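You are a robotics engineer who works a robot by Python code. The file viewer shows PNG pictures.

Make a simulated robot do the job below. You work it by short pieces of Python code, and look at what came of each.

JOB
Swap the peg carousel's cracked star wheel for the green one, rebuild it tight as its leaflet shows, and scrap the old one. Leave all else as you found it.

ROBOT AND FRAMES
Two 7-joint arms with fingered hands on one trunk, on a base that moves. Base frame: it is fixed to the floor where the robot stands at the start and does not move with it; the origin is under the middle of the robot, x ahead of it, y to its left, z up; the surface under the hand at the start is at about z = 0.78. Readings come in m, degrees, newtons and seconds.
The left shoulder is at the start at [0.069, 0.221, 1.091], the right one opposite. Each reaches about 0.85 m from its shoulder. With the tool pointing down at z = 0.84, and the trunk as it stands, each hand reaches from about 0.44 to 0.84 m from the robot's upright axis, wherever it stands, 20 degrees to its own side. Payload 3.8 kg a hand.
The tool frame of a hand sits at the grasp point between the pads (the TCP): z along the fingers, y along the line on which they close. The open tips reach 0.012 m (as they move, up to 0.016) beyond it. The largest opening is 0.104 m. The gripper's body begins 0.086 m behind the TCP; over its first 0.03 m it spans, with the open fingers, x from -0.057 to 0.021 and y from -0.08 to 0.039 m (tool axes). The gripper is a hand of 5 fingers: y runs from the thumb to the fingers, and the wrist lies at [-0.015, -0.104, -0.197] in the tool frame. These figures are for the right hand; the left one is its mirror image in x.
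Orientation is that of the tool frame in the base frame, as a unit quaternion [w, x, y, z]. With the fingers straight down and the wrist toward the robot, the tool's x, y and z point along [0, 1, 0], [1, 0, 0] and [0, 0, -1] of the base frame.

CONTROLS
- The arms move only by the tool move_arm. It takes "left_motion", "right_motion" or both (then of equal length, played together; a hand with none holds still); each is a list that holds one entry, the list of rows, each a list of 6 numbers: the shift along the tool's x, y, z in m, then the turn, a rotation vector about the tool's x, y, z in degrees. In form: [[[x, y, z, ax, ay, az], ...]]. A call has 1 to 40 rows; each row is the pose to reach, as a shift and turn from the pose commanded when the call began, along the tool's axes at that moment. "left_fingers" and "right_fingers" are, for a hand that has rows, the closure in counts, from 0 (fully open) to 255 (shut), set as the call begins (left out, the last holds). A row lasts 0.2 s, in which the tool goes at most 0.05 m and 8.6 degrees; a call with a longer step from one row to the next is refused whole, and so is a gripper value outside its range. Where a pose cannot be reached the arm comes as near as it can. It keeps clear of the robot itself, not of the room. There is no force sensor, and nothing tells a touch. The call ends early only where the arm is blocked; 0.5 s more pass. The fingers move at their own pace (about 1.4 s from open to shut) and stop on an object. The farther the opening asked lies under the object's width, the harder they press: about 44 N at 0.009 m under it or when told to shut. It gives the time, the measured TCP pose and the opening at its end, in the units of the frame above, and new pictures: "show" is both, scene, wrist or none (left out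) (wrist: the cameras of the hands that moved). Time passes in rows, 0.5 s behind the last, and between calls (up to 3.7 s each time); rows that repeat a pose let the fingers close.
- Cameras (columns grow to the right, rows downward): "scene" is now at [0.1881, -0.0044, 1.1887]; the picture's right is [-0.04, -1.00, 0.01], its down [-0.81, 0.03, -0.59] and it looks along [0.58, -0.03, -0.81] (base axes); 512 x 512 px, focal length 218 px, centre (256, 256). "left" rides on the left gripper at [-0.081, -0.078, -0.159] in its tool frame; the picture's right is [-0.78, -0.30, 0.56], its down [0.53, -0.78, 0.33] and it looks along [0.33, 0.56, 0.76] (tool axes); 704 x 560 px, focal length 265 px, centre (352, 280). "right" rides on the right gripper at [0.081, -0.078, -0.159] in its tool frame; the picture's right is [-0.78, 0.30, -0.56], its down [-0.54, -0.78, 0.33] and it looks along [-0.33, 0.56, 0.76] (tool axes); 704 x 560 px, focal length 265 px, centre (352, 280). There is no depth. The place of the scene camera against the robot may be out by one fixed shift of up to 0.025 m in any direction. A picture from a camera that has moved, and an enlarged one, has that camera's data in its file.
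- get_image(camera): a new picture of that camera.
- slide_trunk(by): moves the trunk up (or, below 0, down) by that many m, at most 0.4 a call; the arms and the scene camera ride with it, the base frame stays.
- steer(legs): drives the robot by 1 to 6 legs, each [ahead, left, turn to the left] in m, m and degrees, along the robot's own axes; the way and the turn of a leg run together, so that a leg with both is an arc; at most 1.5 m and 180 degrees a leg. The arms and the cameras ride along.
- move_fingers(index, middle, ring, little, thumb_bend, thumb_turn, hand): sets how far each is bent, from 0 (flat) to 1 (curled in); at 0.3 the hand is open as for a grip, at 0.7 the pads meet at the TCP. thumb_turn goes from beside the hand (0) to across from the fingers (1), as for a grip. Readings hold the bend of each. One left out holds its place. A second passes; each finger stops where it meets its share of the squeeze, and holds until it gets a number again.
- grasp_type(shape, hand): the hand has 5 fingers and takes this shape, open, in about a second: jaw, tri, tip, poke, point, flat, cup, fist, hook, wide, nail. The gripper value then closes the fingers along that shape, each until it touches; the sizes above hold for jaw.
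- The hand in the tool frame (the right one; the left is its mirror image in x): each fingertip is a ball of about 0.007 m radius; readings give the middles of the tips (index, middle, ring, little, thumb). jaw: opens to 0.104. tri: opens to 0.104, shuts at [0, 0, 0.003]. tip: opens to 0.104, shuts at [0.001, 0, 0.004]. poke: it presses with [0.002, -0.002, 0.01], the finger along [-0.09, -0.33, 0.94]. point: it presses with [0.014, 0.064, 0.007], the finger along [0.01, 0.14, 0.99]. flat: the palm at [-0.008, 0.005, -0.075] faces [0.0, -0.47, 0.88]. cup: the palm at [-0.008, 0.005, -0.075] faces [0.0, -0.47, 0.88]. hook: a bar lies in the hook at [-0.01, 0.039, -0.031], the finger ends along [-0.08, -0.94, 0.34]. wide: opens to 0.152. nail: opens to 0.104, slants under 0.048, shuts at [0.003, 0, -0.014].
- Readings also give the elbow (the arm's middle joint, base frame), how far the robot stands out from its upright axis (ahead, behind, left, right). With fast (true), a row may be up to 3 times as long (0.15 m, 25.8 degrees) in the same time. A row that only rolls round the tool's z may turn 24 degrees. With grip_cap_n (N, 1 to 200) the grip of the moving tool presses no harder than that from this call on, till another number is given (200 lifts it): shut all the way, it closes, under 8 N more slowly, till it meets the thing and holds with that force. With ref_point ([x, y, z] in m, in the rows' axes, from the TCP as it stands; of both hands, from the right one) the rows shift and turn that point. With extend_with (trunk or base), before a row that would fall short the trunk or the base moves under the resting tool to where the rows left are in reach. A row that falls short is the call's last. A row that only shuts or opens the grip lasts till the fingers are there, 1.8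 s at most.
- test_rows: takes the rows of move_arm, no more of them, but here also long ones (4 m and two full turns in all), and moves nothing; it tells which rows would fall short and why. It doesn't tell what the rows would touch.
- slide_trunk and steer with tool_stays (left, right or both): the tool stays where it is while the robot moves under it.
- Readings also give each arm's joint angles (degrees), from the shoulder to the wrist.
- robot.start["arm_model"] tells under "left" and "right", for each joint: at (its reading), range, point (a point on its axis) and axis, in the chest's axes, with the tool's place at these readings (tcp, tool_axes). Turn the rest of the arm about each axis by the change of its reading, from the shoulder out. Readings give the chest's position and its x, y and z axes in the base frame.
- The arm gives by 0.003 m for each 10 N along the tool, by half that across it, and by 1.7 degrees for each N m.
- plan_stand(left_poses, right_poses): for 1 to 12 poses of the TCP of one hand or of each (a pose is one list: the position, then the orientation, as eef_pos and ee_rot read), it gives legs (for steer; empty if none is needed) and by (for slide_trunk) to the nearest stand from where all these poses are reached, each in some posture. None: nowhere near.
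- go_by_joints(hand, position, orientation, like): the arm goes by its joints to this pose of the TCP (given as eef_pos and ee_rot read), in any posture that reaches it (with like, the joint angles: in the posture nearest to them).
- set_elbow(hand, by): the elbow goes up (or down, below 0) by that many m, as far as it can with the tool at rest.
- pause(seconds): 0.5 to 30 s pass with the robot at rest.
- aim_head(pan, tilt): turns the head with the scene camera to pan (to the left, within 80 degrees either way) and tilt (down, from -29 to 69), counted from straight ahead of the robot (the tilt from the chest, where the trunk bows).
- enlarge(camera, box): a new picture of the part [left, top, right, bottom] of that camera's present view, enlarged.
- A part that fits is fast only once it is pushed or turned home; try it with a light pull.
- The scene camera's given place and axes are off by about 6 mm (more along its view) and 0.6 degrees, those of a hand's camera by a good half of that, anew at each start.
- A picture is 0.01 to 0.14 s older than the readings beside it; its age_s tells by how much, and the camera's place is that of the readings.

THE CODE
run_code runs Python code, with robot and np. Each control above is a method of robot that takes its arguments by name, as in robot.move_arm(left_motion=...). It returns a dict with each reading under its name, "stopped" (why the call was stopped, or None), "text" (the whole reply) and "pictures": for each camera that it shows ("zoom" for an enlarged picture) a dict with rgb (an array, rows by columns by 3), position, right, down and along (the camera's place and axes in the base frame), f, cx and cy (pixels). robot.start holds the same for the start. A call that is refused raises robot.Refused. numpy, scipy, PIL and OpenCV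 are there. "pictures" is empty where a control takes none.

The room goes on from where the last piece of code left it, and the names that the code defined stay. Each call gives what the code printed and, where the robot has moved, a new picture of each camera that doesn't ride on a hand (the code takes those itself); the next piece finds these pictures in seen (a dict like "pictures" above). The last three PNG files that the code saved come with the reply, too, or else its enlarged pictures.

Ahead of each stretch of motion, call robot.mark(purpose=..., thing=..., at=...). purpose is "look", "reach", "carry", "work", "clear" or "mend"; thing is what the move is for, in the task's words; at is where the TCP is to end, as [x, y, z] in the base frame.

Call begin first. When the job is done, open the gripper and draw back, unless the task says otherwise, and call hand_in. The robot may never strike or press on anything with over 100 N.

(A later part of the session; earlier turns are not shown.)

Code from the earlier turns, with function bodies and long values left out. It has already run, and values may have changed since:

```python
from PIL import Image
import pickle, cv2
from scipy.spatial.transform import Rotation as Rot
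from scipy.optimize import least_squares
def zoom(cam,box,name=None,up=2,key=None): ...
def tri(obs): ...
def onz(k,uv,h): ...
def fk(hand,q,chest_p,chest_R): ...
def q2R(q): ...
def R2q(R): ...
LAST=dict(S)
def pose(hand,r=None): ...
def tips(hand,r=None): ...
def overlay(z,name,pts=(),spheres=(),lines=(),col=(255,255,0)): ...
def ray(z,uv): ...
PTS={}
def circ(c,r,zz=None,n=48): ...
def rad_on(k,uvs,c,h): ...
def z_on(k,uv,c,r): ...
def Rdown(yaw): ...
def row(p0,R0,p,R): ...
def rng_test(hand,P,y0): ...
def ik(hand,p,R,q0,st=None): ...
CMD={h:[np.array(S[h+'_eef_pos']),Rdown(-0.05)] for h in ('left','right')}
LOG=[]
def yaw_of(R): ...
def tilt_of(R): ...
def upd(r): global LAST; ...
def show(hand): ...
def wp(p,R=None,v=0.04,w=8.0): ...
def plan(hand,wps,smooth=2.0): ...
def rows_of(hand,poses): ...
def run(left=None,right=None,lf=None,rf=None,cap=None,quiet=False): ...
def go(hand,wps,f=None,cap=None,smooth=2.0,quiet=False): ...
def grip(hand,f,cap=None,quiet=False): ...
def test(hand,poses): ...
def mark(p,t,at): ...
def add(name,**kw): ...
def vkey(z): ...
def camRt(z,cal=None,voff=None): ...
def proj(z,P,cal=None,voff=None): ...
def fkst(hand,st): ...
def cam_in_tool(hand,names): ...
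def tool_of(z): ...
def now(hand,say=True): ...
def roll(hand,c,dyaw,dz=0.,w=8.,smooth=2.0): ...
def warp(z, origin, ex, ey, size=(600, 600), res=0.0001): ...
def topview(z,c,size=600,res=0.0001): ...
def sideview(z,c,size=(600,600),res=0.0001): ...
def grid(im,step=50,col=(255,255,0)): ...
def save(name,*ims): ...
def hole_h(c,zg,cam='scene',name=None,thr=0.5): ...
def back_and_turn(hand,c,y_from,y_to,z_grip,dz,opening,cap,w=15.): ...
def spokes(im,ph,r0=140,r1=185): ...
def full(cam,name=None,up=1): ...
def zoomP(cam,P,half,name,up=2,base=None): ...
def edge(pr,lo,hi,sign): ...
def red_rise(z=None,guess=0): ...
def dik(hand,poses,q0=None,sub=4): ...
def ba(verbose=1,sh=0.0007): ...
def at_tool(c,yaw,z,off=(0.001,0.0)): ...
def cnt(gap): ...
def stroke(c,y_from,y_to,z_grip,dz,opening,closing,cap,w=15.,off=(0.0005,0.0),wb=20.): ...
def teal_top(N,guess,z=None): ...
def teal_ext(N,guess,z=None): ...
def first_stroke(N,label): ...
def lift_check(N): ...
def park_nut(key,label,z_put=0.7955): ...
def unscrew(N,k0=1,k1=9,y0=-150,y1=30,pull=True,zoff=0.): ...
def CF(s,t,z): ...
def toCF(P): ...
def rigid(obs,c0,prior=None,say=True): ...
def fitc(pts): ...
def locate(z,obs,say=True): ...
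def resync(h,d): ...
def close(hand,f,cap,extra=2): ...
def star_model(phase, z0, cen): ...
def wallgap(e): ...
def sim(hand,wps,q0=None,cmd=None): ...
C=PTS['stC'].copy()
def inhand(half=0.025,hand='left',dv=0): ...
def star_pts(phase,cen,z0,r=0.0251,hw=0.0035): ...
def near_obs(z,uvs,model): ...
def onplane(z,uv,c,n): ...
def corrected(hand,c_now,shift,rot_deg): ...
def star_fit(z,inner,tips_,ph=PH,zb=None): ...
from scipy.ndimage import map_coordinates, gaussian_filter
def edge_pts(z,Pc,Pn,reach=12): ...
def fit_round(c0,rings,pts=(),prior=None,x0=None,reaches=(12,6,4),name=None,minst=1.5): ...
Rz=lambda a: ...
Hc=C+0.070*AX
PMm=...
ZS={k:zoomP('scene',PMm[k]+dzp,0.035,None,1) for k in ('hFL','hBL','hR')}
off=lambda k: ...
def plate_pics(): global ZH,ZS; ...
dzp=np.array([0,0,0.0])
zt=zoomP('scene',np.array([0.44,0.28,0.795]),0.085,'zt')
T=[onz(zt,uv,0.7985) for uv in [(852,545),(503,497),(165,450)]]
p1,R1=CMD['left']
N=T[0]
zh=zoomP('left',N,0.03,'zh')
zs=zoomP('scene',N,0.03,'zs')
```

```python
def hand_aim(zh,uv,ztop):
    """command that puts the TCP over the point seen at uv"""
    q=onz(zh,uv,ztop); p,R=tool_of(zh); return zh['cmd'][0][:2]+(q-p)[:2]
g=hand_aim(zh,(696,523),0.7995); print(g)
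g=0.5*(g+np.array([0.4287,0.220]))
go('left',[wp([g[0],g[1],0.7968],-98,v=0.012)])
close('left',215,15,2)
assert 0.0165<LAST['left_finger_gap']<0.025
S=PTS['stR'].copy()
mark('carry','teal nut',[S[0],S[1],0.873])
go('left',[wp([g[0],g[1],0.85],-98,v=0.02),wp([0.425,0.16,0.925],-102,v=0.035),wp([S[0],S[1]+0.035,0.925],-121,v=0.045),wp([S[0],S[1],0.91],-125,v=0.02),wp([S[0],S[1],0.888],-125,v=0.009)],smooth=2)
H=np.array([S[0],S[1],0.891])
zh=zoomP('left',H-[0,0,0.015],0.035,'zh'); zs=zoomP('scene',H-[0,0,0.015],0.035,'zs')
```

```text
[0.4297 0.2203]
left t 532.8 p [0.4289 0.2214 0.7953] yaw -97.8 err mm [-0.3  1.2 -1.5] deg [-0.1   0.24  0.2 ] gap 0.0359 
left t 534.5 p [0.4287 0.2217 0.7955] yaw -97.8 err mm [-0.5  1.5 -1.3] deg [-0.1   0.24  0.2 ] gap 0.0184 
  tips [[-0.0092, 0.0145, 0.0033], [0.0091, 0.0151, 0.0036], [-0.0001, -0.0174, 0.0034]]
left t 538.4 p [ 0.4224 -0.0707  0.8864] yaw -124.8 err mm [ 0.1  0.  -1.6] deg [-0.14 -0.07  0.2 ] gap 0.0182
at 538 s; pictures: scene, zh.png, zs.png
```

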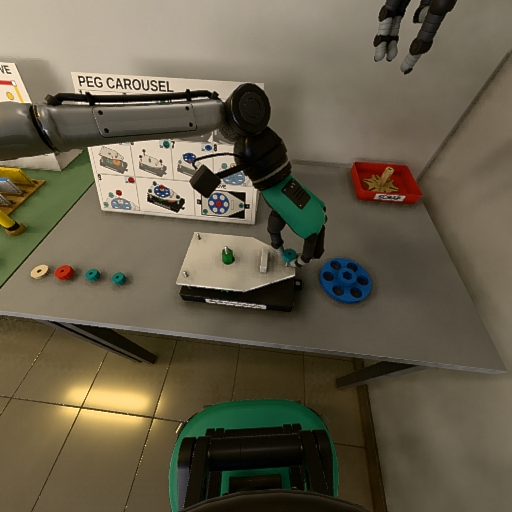

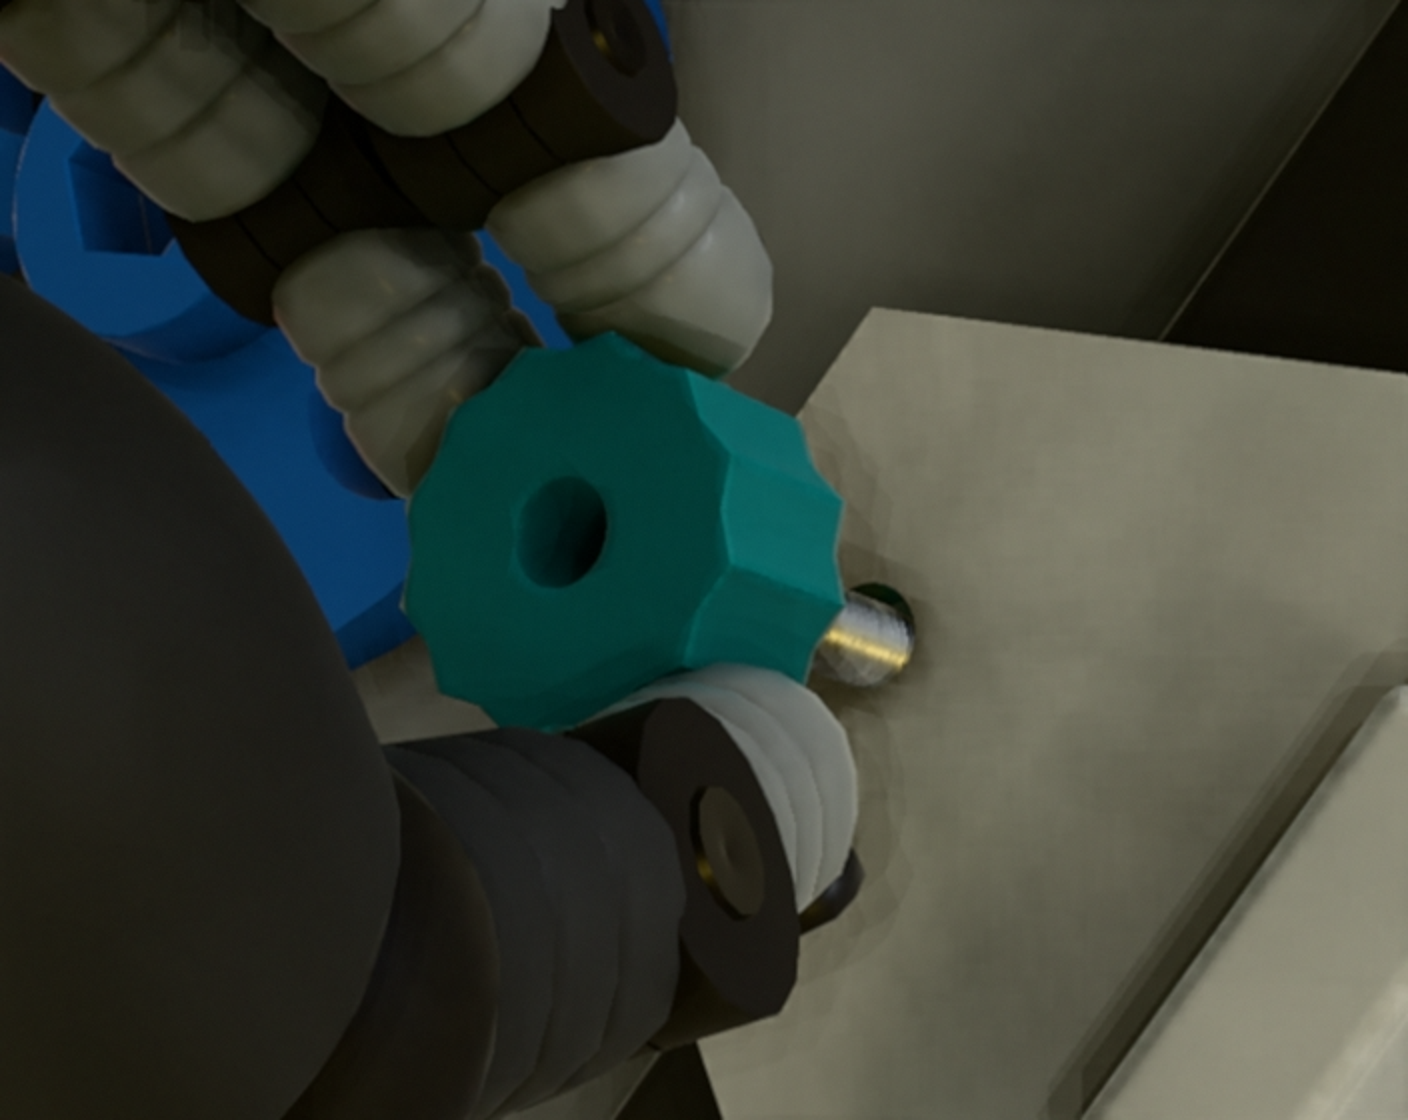

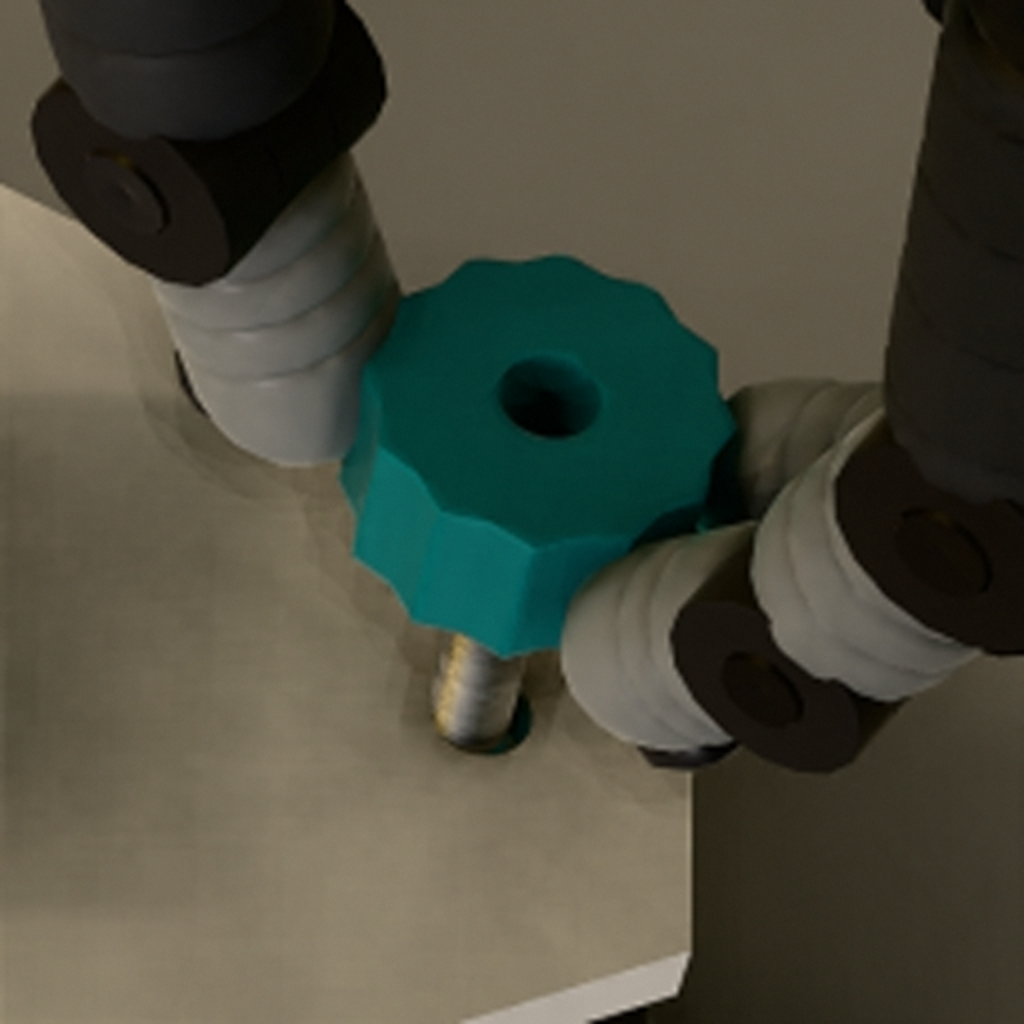

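```python
def nut_fit(c0,obs,R=0.012,h=0.013):
    """obs: (picture, kind, pixel) with kind t (top corner), b (bottom corner), c (hole centre)"""
    z,_,uv=[o for o in obs if o[1]=='c'][0]
    cen=tri([(z,uv) for z,k,uv in obs if k=='c']); cen=np.array(cen[0] if isinstance(cen,tuple) else cen)
    ang=[np.arctan2(*(onz(z,uv,cen[2])-cen)[1::-1]) for z,k,uv in obs if k=='t']
    ph=np.angle(np.mean(np.exp(12j*np.array(ang))))/12
    def model(x,k,j):
        a=x[6]+j*np.pi/6; q=np.zeros(3) if k=='c' else np.array([x[7]*np.cos(a),x[7]*np.sin(a),0 if k=='t' else -x[8]])
        return c0+x[:3]+Rot.from_rotvec([x[3],x[4],0]).as_matrix()@q
    x=np.array([*(cen-c0),0,0,0,ph,R,h])
    for it in range(2):
        J=[int(np.argmin([np.linalg.norm(proj(z,model(x,k,j))-uv) for j in range(12)])) for z,k,uv in obs]
        f=lambda x:np.concatenate([(proj(z,model(x,k,j))-np.array(uv))/(z['f']*z['up'])/0.0007 for (z,k,uv),j in zip(obs,J)]+[[x[5],(x[7]-R)/0.0003,(x[8]-h)/0.002]])
        s=least_squares(f,x,x_scale=0.001,loss='soft_l1'); x=s.x
    sd=np.sqrt(np.diag(np.linalg.pinv(s.jac.T@s.jac)))
    print('top',(c0+x[:3]).round(4),'tilt',np.degrees(x[3:5]).round(2),'sd',np.degrees(sd[3:5]).round(2),'phase',(np.degrees(x[6])%30).round(1),'R,h',(x[7:]*1000).round(2),'rms',np.sqrt(np.mean(s.fun**2)).round(2))
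    return x
zk=zoomP('left',C,0.02,'zk')
cFT=onz(zs,(689,952),0.8523); print(cFT,PMm['pFT'],proj(zk,C),proj(zh,cFT),proj(zh,[S[0],S[1],0.8523]),proj(zs,[S[0],S[1],0.8523]))
overlay(zs,'zs',lines=[circ(S,0.003,0.8523),circ(S,0.003,0.857)])
```

```text
[ 0.4017 -0.0837  0.8523] [ 0.402  -0.0833  0.8523] [703.7543 557.99  ] [882.8758 292.8272] [888.0454 632.2026] [465.7155 711.0625]
at 538 s; pictures: zk.png, zs.png
```

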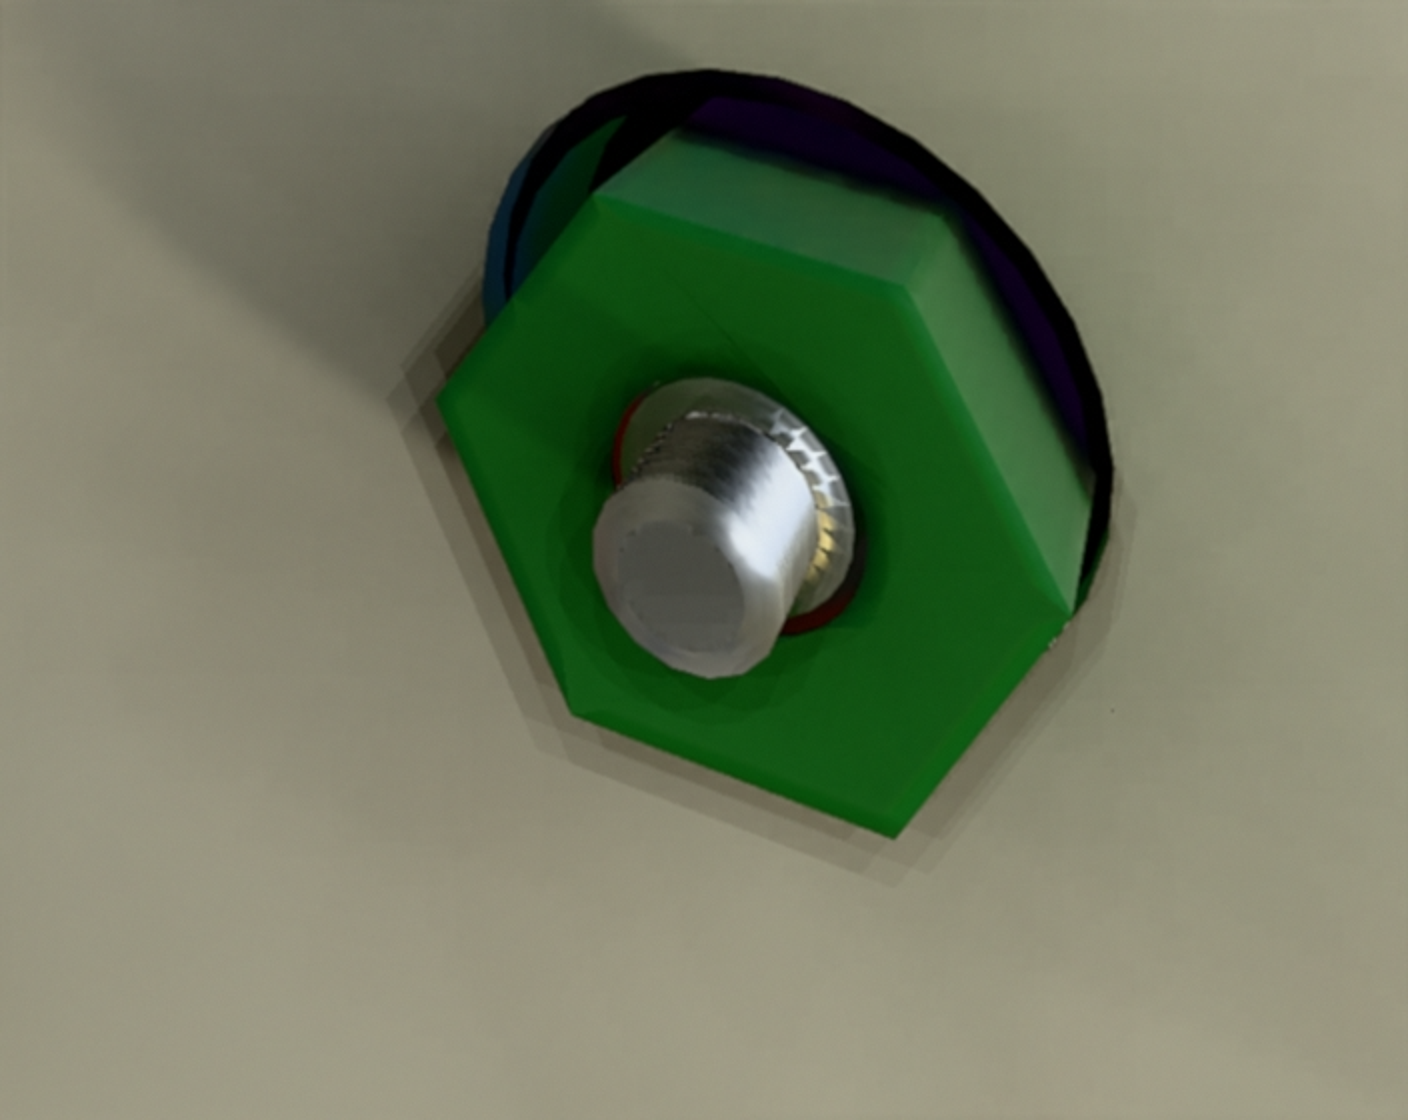

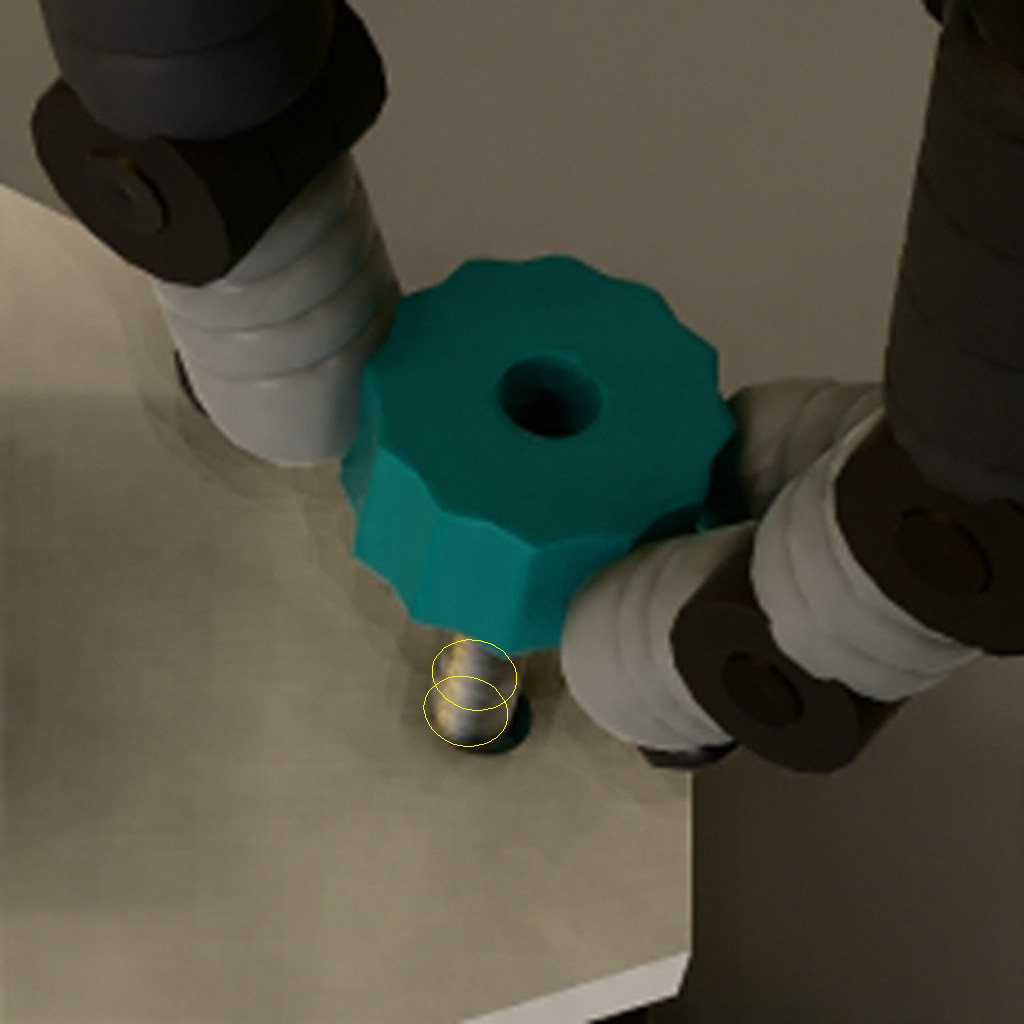

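```python
def conv(za,uv,zb):
    o,d=ray(za,uv); return proj(zb,o+0.2*d)
SB=onz(zs,(475,713),0.8523); print('stud base by scene',SB.round(4))
locate(zh,[(C,conv(zk,(682,587),zh)),(cFT,(873,307)),(SB,(872,642))])
print('stud base by hand',onz(zh,(872,642),0.8523).round(4))
obs=[(zh,'c',(562,532)),(zs,'c',(550,396))]+[(zh,'t',uv) for uv in [(610,331),(688,371),(729,457),(728,563),(686,657),(441,692),(402,605),(408,497),(524,349)]]+[(zh,'b',uv) for uv in [(797,417),(843,501),(846,606)]]\
 +[(zs,'t',uv) for uv in [(466,260),(566,255),(657,287),(717,353),(736,430),(528,545),(440,512),(380,447),(364,371)]]+[(zs,'b',uv) for uv in [(341,475),(354,552),(412,619),(501,656)]]
x=nut_fit(H,obs)
top=H+x[:3]; bot=top+Rot.from_rotvec([x[3],x[4],0]).as_matrix()@[0,0,-0.019]; print('bottom',bot.round(4),'rel stud',((bot-SB)*1000).round(2))
```

```text
stud base by scene [ 0.4221 -0.0714  0.8523]
cam corr [-1.28  0.19  0.01] rms 0.47 true-cmd [-0.49  0.74 -2.71] [-0.12 -0.15  0.03]
stud base by hand [ 0.4222 -0.0713  0.8523]
top [ 0.4224 -0.0711  0.8901] tilt [0.85 0.59] sd [0.51 0.46] phase 16.8 R,h [12.36 12.56] rms 0.92
bottom [ 0.4222 -0.0708  0.8711] rel stud [ 0.04  0.57 18.79]
at 538 s; pictures: none, as the robot has not moved
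```

```python
p1,R1=CMD['left']; p1=p1+[0,-0.0006,0]
go('left',[wp(p1-[0,0,0.002],R1,v=0.003),wp(p1-[0,0,0.012],R1,v=0.003)])
H2=np.array([SB[0],SB[1],top[2]-0.012])
zs=zoomP('scene',H2-[0,0,0.005],0.03,'zs'); overlay(zs,'zs',lines=[circ(H2,0.00345),circ(H2,0.0123)])
print(LAST["left joints allow a turn about the tool's z of"])
P=roll('left',SB,155,-0.002,w=20); test('left',P)
```

```text
left t 540.4 p [ 0.4233 -0.0718  0.8752] yaw -124.8 err mm [ 1.  -0.5 -0.8] deg [-0.14 -0.07  0.2 ] gap 0.0187 
[120.0, -50.0]
every row is in reach
at 540 s; pictures: scene, zs.png
```

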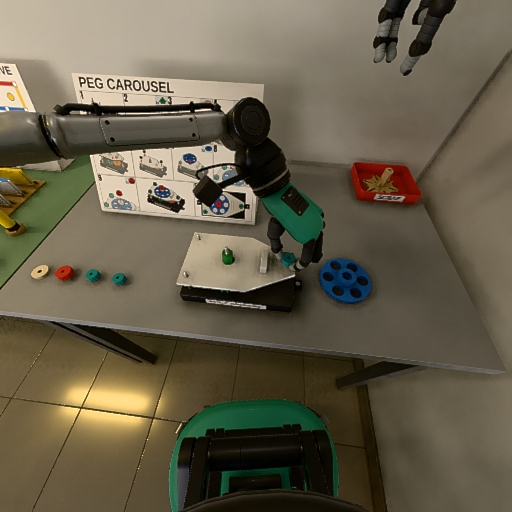

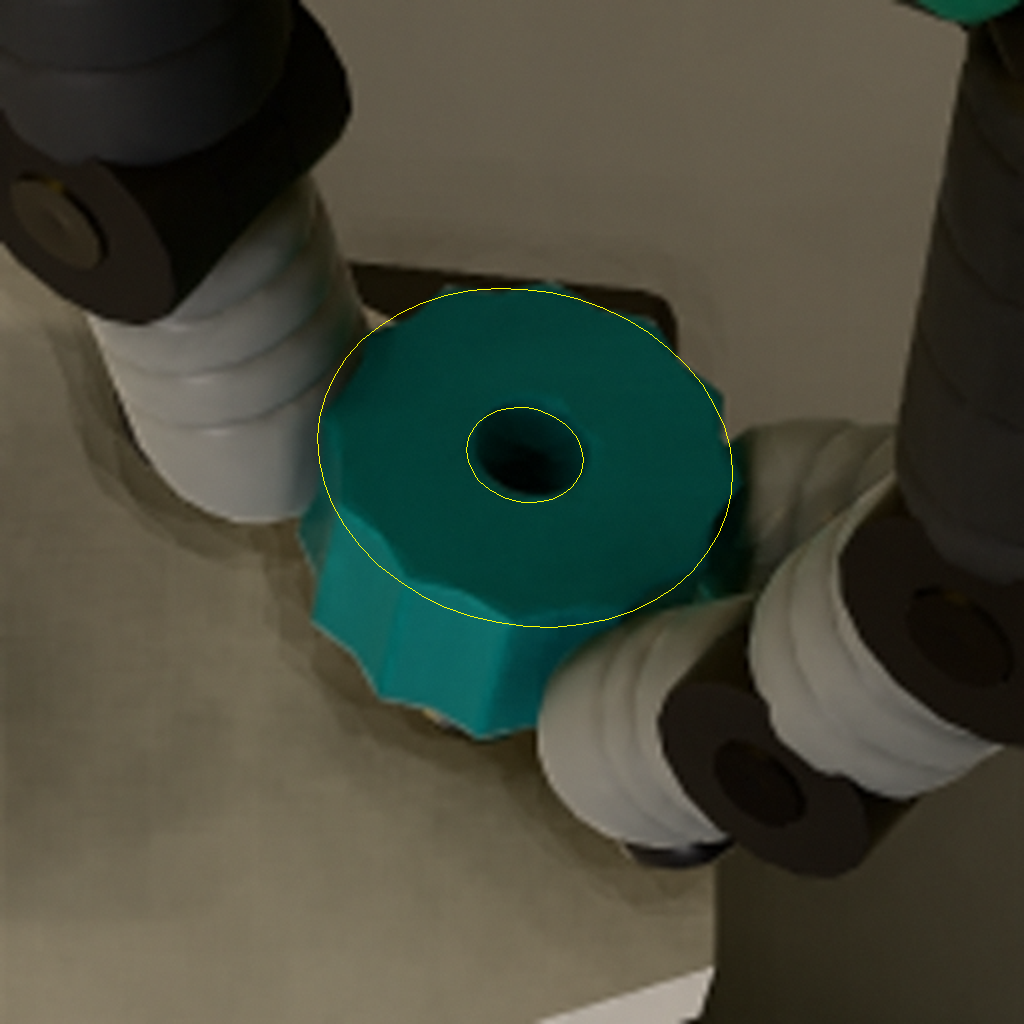

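```python
mark('work','teal nut',[SB[0],SB[1],0.868])
run(left=roll('left',SB,155,-0.003,w=20),quiet=True)
run(left=roll('left',SB,-180,-0.002,w=15))
zs=zoomP('scene',np.array([SB[0],SB[1],0.868]),0.03,'zs')
H2=np.array([SB[0],SB[1],0.8748]); overlay(zs,'zs',lines=[circ(H2,0.00345),circ(H2,0.0123)])
zh=inhand(0.03); save('zh',zh['rgb'])
```

```text
left t 546.3 p [ 0.4211 -0.0719  0.8704] yaw -150.0 err mm [-1.2 -0.5 -0.6] deg [-0.18  0.37 -0.  ] gap 0.0184
at 546 s; pictures: scene, zs.png, zh.png
```

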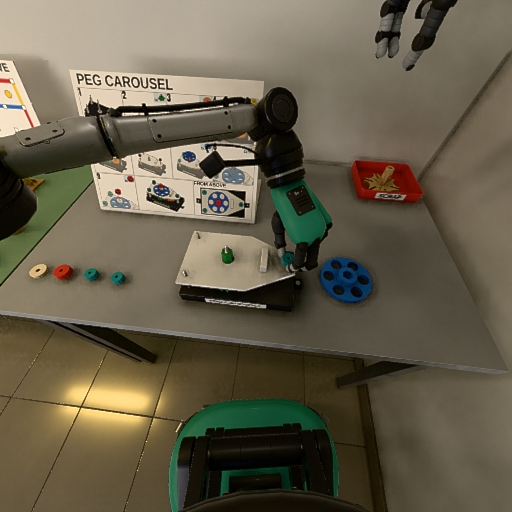

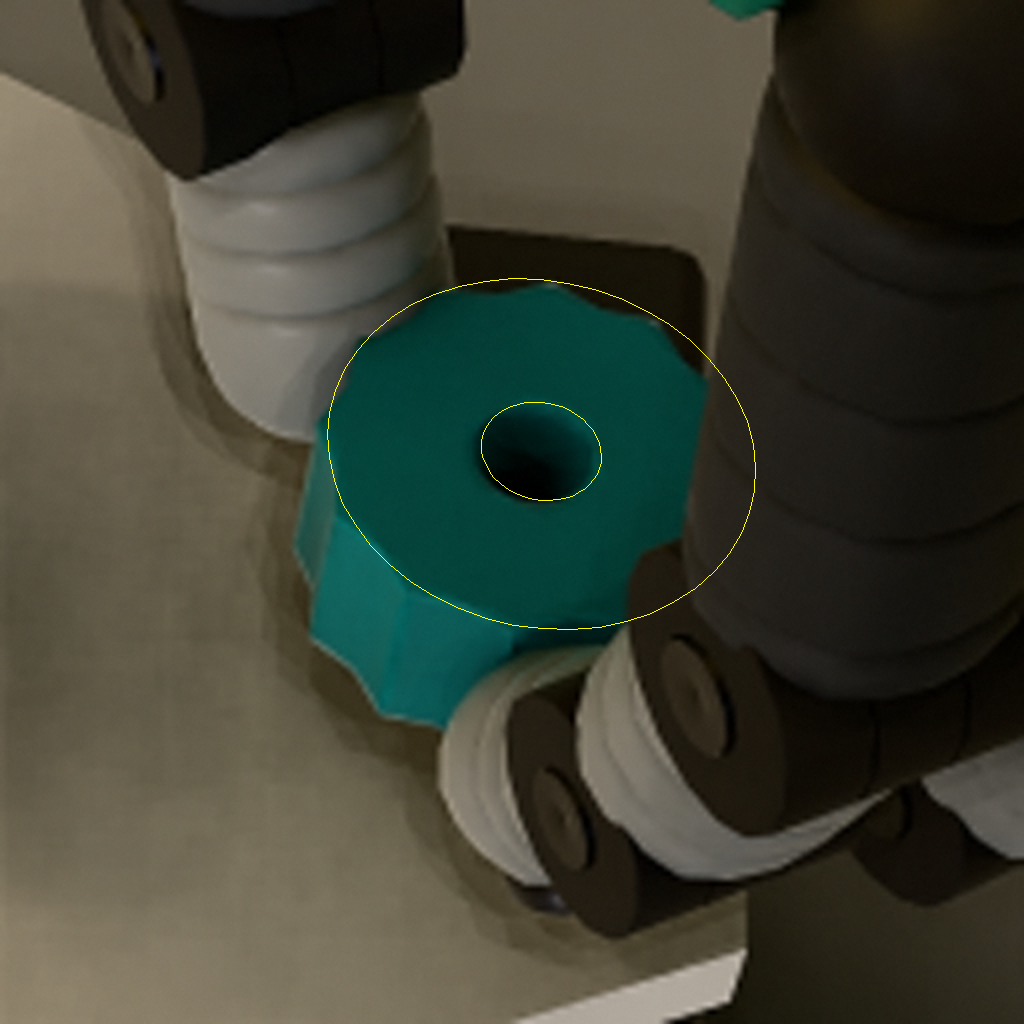

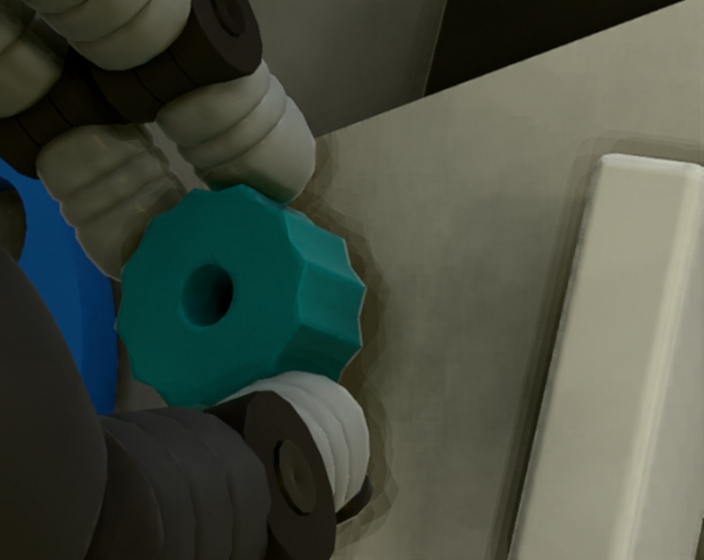

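```python
REF={}
def nut_z(S,guess,refP,key,r=0.00345,say=True):
    z=zoomP('scene',np.array([S[0],S[1],0.868]),0.034,None,2)
    ref=topview(z,refP,160,0.0001); g=cv2.GaussianBlur(cv2.cvtColor(ref,cv2.COLOR_RGB2GRAY).astype('f4'),(0,0),1.5)
    if key not in REF: REF[key]=g
    t=REF[key][40:120,40:120]; m=cv2.matchTemplate(g,t,cv2.TM_CCOEFF_NORMED); _,sc,_,(u,v)=cv2.minMaxLoc(m)
    d=np.array([-(v-40),-(u-40),0])*0.0001
    import io,contextlib
    with contextlib.redirect_stdout(io.StringIO()):
        x=fit_round(np.array([S[0],S[1],guess])+d,[(z,r,0,90,270),(z,r,0,-60,60)],prior=(np.zeros(6),np.array([.00003,.0005,.003,.001,.001,.001])),reaches=(14,8,4))
    if say: print('  nut top',round(guess+x[2],5),'ref shift',(d[:2]*1000).round(1),round(sc,2),'dy',(x[1]*1000).round(2))
    return guess+x[2],z
def tips():
    return np.array(LAST['left_fingertips'])[[0,1,4]].round(4).tolist()
zt_,z=nut_z(SB,0.8747,cFT,'R'); tops=[zt_]; ims=[]
for k in range(2):
    zn=0.8747-0.0005*k
    stroke(SB,30,-150,zn-0.0033,-0.0009,172,214,15,off=(0.0003,0.0))
    print(k+2,LAST['time_s'],LAST['left_finger_gap'],tips(),round(yaw_of(pose('left')[1]),1))
    zt_,z=nut_z(SB,zn-0.0005,cFT,'R'); tops.append(zt_); ims.append(z['rgb'])
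save('a',*ims)
```

```text
nut top 0.87447 ref shift [0. 0.] 1.0 dy 0.4
2 554.4 0.0198 [[-0.009, 0.0134, 0.003], [0.0098, 0.0153, 0.0026], [0.0003, -0.0158, 0.003]] -149.8
  nut top 0.87398 ref shift [0.  0.1] 0.99 dy 0.32
3 562.3 0.0167 [[-0.0093, 0.013, 0.0045], [0.0094, 0.0139, 0.0038], [-0.0001, -0.0188, 0.0029]] -150.4
  nut top 0.87345 ref shift [-0.1  0.1] 0.99 dy 0.35
at 562 s; pictures: scene, a.png
```

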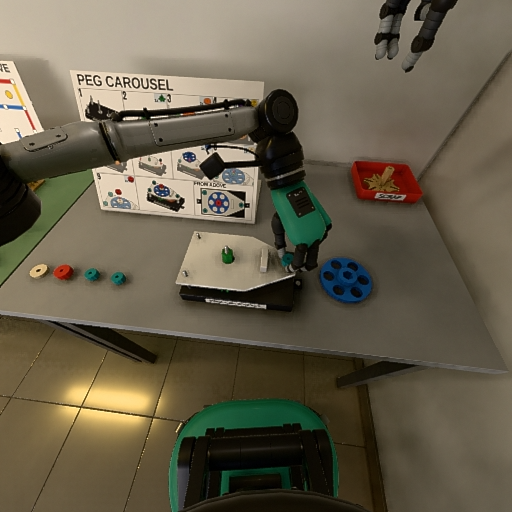

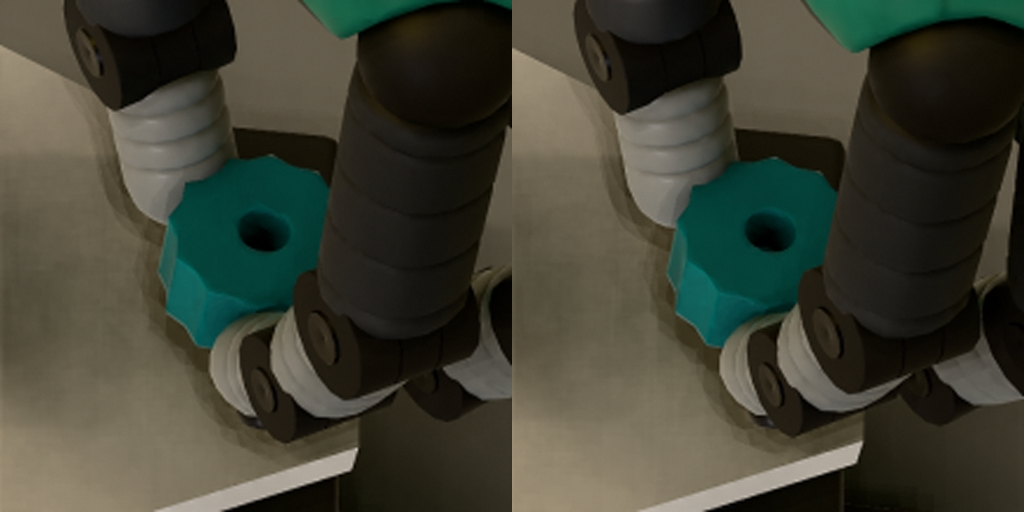

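```python
ims=[]
for k in range(5):
    zn=tops[-1]
    if zn<0.8712: break
    stroke(SB,30,-150,zn-0.0031,-0.0009,172,214,15,off=(0.0003,0.0))
    print(len(tops)+1,LAST['time_s'],LAST['left_finger_gap'],tips(),round(yaw_of(pose('left')[1]),1))
    zt_,z=nut_z(SB,zn-0.0005,cFT,'R'); tops.append(zt_); ims.append(z['rgb'])
    if zn-zt_<0.00033: break
save('a',*ims[-3:])
```

```text
4 570.7 0.0182 [[-0.009, 0.0138, 0.0029], [0.0093, 0.0138, 0.0038], [-0.0007, -0.0191, 0.0028]] -150.1
  nut top 0.87321 ref shift [-0.2  0.1] 0.97 dy 0.39
at 571 s; pictures: scene, a.png
```

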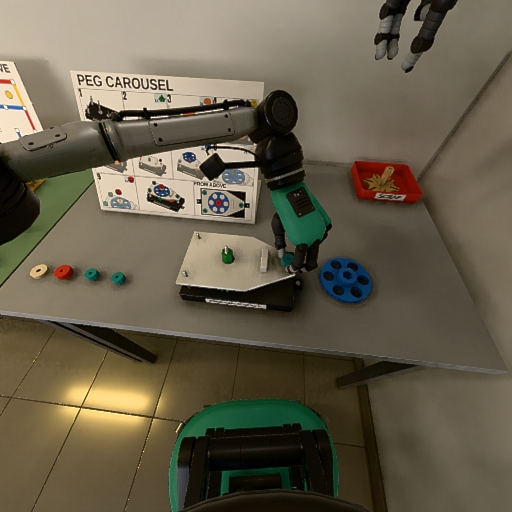

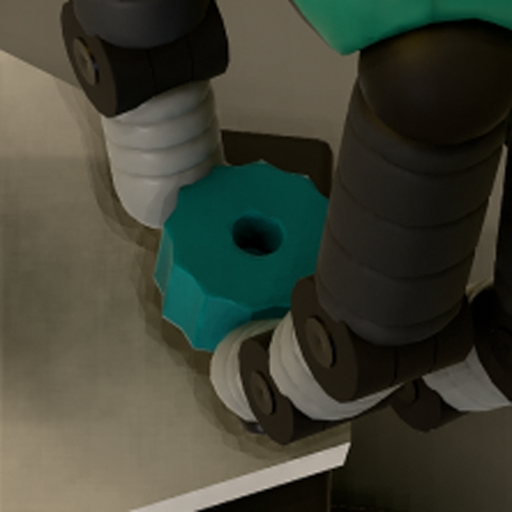

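```python
ims=[]
for k in range(4):
    zn=0.87447-0.0005*(len(tops)-1)
    stroke(SB,30,-150,zn-0.0031,-0.0009,172,214,15,off=(0.0003,0.0))
    print(len(tops)+1,LAST['time_s'],LAST['left_finger_gap'],tips(),round(yaw_of(pose('left')[1]),1))
    zt_,z=nut_z(SB,zn-0.0005,cFT,'R'); tops.append(zt_); ims.append(z['rgb'])
    if zt_>zn+0.0001 or zt_<0.8712: break
save('a',*ims[-3:])
```

```text
5 578.6 0.0193 [[-0.0091, 0.0148, 0.0035], [0.0089, 0.0146, 0.0033], [-0.0013, -0.0168, 0.0026]] -149.8
  nut top 0.87257 ref shift [0.1 0.1] 0.98 dy 0.42
6 586.8 0.0192 [[-0.008, 0.0148, 0.0035], [0.0093, 0.0151, 0.0036], [0.0014, -0.0169, 0.0024]] -149.8
  nut top 0.87211 ref shift [-0.2  0.2] 0.93 dy 0.3
7 595.5 0.0174 [[-0.009, 0.014, 0.0043], [0.0083, 0.0144, 0.0039], [-0.0003, -0.0174, 0.0023]] -149.7
  nut top 0.87174 ref shift [-0.3  0.3] 0.91 dy 0.32
8 603.5 0.0182 [[-0.0089, 0.0147, 0.0029], [0.0093, 0.0143, 0.0037], [-0.0009, -0.0169, 0.0029]] -149.9
  nut top 0.87116 ref shift [-0.2  0.1] 0.89 dy 0.34
at 603 s; pictures: scene, a.png
```

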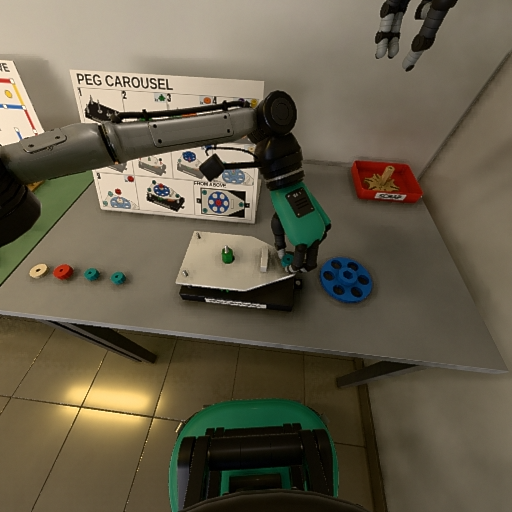

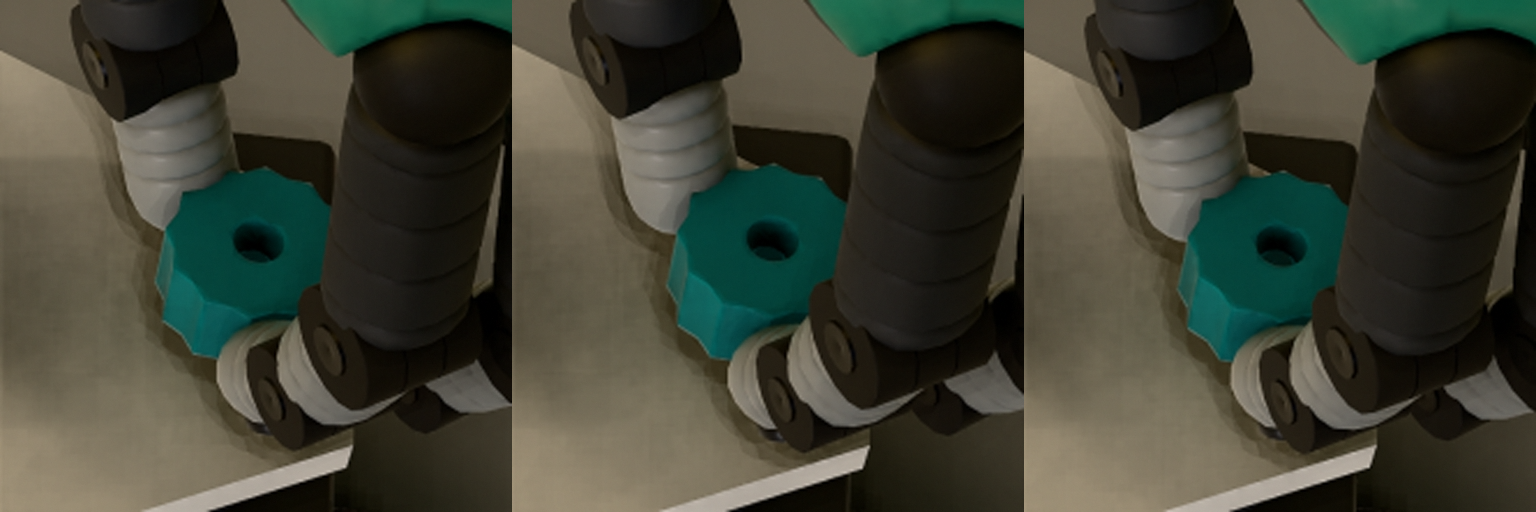

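```python
def regrip(c,y_from,z_grip,opening,closing,cap,off=(0.0003,0.0),extra=1):
    p0,R0=CMD['left']; y0=yaw_of(R0)
    if y0>100: y0-=360
    P=roll('left',c,y_from-y0,z_grip-p0[2],w=20,smooth=2)
    d=at_tool(c,y_from,z_grip,off)-P[-1][0]
    P=[(p+d*(i+1)/len(P),R) for i,(p,R) in enumerate(P)]
    run(left=[(p0,R0)]+P,lf=opening,quiet=True)
    run(left=[tuple(CMD['left'])]*extra,lf=closing,cap=cap,quiet=True)
def snap(tag=''):
    z=inhand(0.022); print(tag,round(yaw_of(CMD['left'][1]),1),'lag',round(((yaw_of(pose('left')[1])-yaw_of(CMD['left'][1])+180)%360-180),2),LAST['left_finger_gap'],tips()); return z
def sheet(name,Z,n=3):
    ims=[z['rgb'][60:540,60:560] for z in Z]
    while len(ims)%n: ims.append(np.zeros_like(ims[0]))
    Image.fromarray(np.concatenate([np.concatenate(ims[i:i+n],1) for i in range(0,len(ims),n)],0)).save(name+'.png')
regrip(SB,30,0.8680,172,219,25)
Z=[snap()]
run(left=roll('left',SB,-45,-0.0002,w=12),quiet=True); Z.append(snap())
sheet('a',Z,2)
```

```text
30.0 lag -0.0 0.0177 [[-0.0091, 0.0155, 0.0038], [0.0081, 0.0157, 0.0038], [-0.0008, -0.0162, 0.0019]]
 -15.0 lag 0.14 0.0161 [[-0.008, 0.0142, 0.004], [0.0098, 0.0148, 0.0038], [-0.0004, -0.0161, 0.0025]]
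at 610 s; pictures: scene, a.png
```

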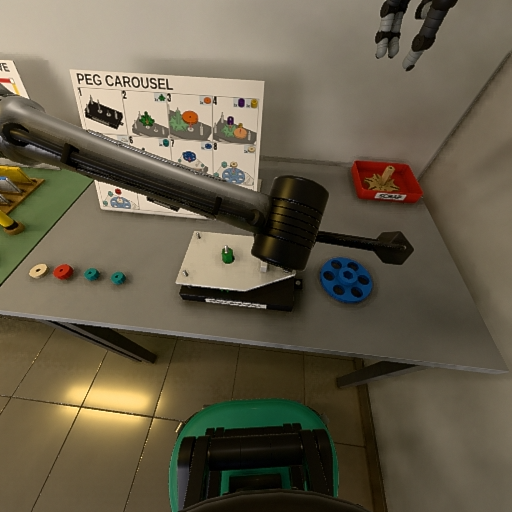

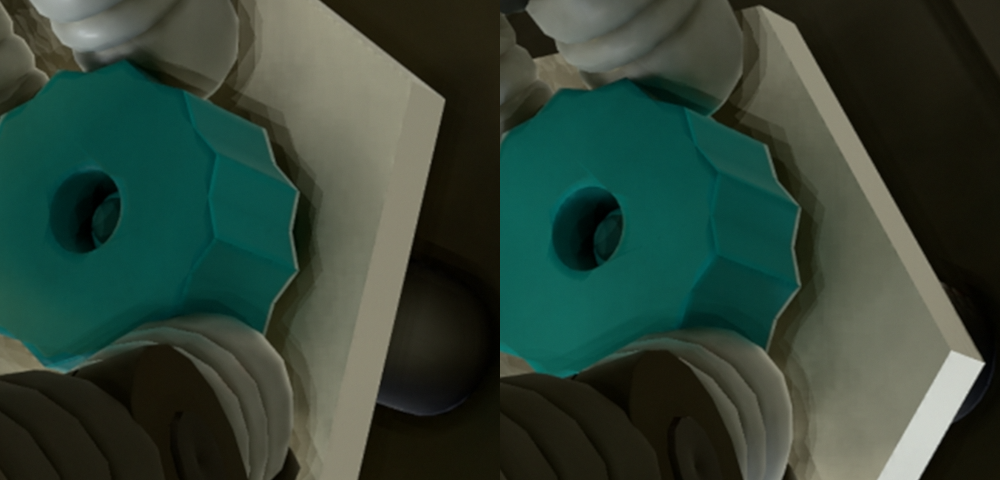

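```python
def tooltop(z,depth,size=360,res=0.0001):
    """hand picture rectified on the plane at tool z = depth, in tool axes (x right, y up)"""
    p,R=tool_of(z); return warp(z,p+R@[0,0,depth],R[:,0],-R[:,1],(size,size),res)
def flute_phase(z,depth=-0.003,R=0.0123,rh=0.00345,n=12):
    im=tooltop(z,depth,400); g=cv2.GaussianBlur(im.astype('f4'),(0,0),1.2)
    gx=cv2.Sobel(g,cv2.CV_32F,1,0); gy=cv2.Sobel(g,cv2.CV_32F,0,1); e=np.sqrt(np.sqrt((gx**2+gy**2).sum(-1)))
    a=np.linspace(0,2*np.pi,240,endpoint=False); best=(-1,)
    for u in np.arange(165,236,1.5):
        for v in np.arange(165,236,1.5):
            s=map_coordinates(e,[v-rh*1e4*np.sin(a[::4]),u+rh*1e4*np.cos(a[::4])],order=1).mean()
            if s>best[0]: best=(s,u,v)
    _,u,v=best; out=[]
    for ph in np.arange(0,360/n,0.5):
        t=np.abs(((np.degrees(a)-ph)*n/360+0.5)%1-0.5)*2
        out.append(max(map_coordinates(e,[v-r*np.sin(a),u+r*np.cos(a)],order=1).mean() for r in [(R*k)*1e4*(1-0.085*t) for k in (0.98,0.99,1,1.01,1.02)]))
    ph=np.argmax(out)*0.5
    return ph,((u-200)/10,(200-v)/10),im
run(left=roll('left',SB,-45,-0.0001,w=12),quiet=True); Z.append(snap())
F=[flute_phase(z) for z in Z]; print([f[:2] for f in F]); save('a',*[f[2] for f in F])
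```

```text
-60.0 lag 0.13 0.0184 [[-0.0098, 0.0153, 0.0039], [0.0088, 0.0141, 0.004], [-0.0008, -0.0174, 0.0032]]
[(np.float64(9.5), (np.float64(0.85), np.float64(2.75))), (np.float64(9.0), (np.float64(1.15), np.float64(1.25))), (np.float64(27.0), (np.float64(0.4), np.float64(0.95)))]
at 612 s; pictures: scene, a.png
```

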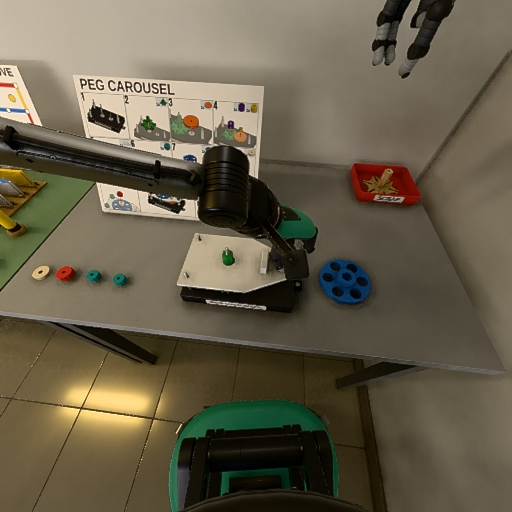

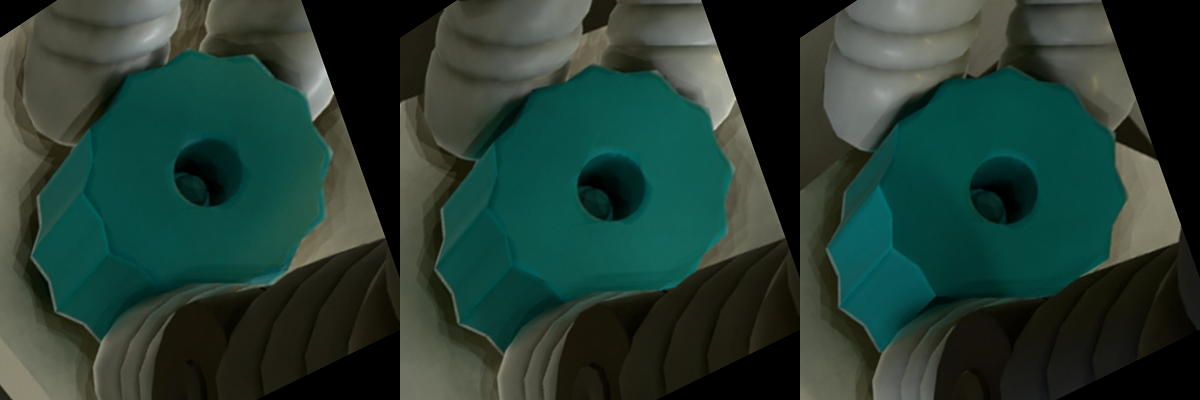

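```python
def wphase(z,**k):
    """flute phase in the world (mod 30), from the hand picture"""
    ph,c,im=flute_phase(z,**k); n=k.get('n',12)
    w=(yaw_of(tool_of(z)[1])+90-ph)%(360/n); print('   in-hand',ph,np.round(c,1),'world',round(w,1)); return w,im
for z in Z: wphase(z)
run(left=[tuple(CMD['left'])]+roll('left',SB,-15,0,w=5),lf=226,cap=40,quiet=True); Z.append(snap())
w,im=wphase(Z[-1]); save('a',F[-1][2],im)
```

```text
in-hand 9.5 [0.8 2.8] world 20.4
   in-hand 9.0 [1.2 1.2] world 6.0
   in-hand 27.0 [0.4 1. ] world 3.2
 -75.0 lag 0.17 0.0158 [[-0.0082, 0.0138, 0.0042], [0.0088, 0.0141, 0.004], [-0.0003, -0.017, 0.003]]
   in-hand 17.5 [1.  0.8] world 27.6
at 614 s; pictures: scene, a.png
```

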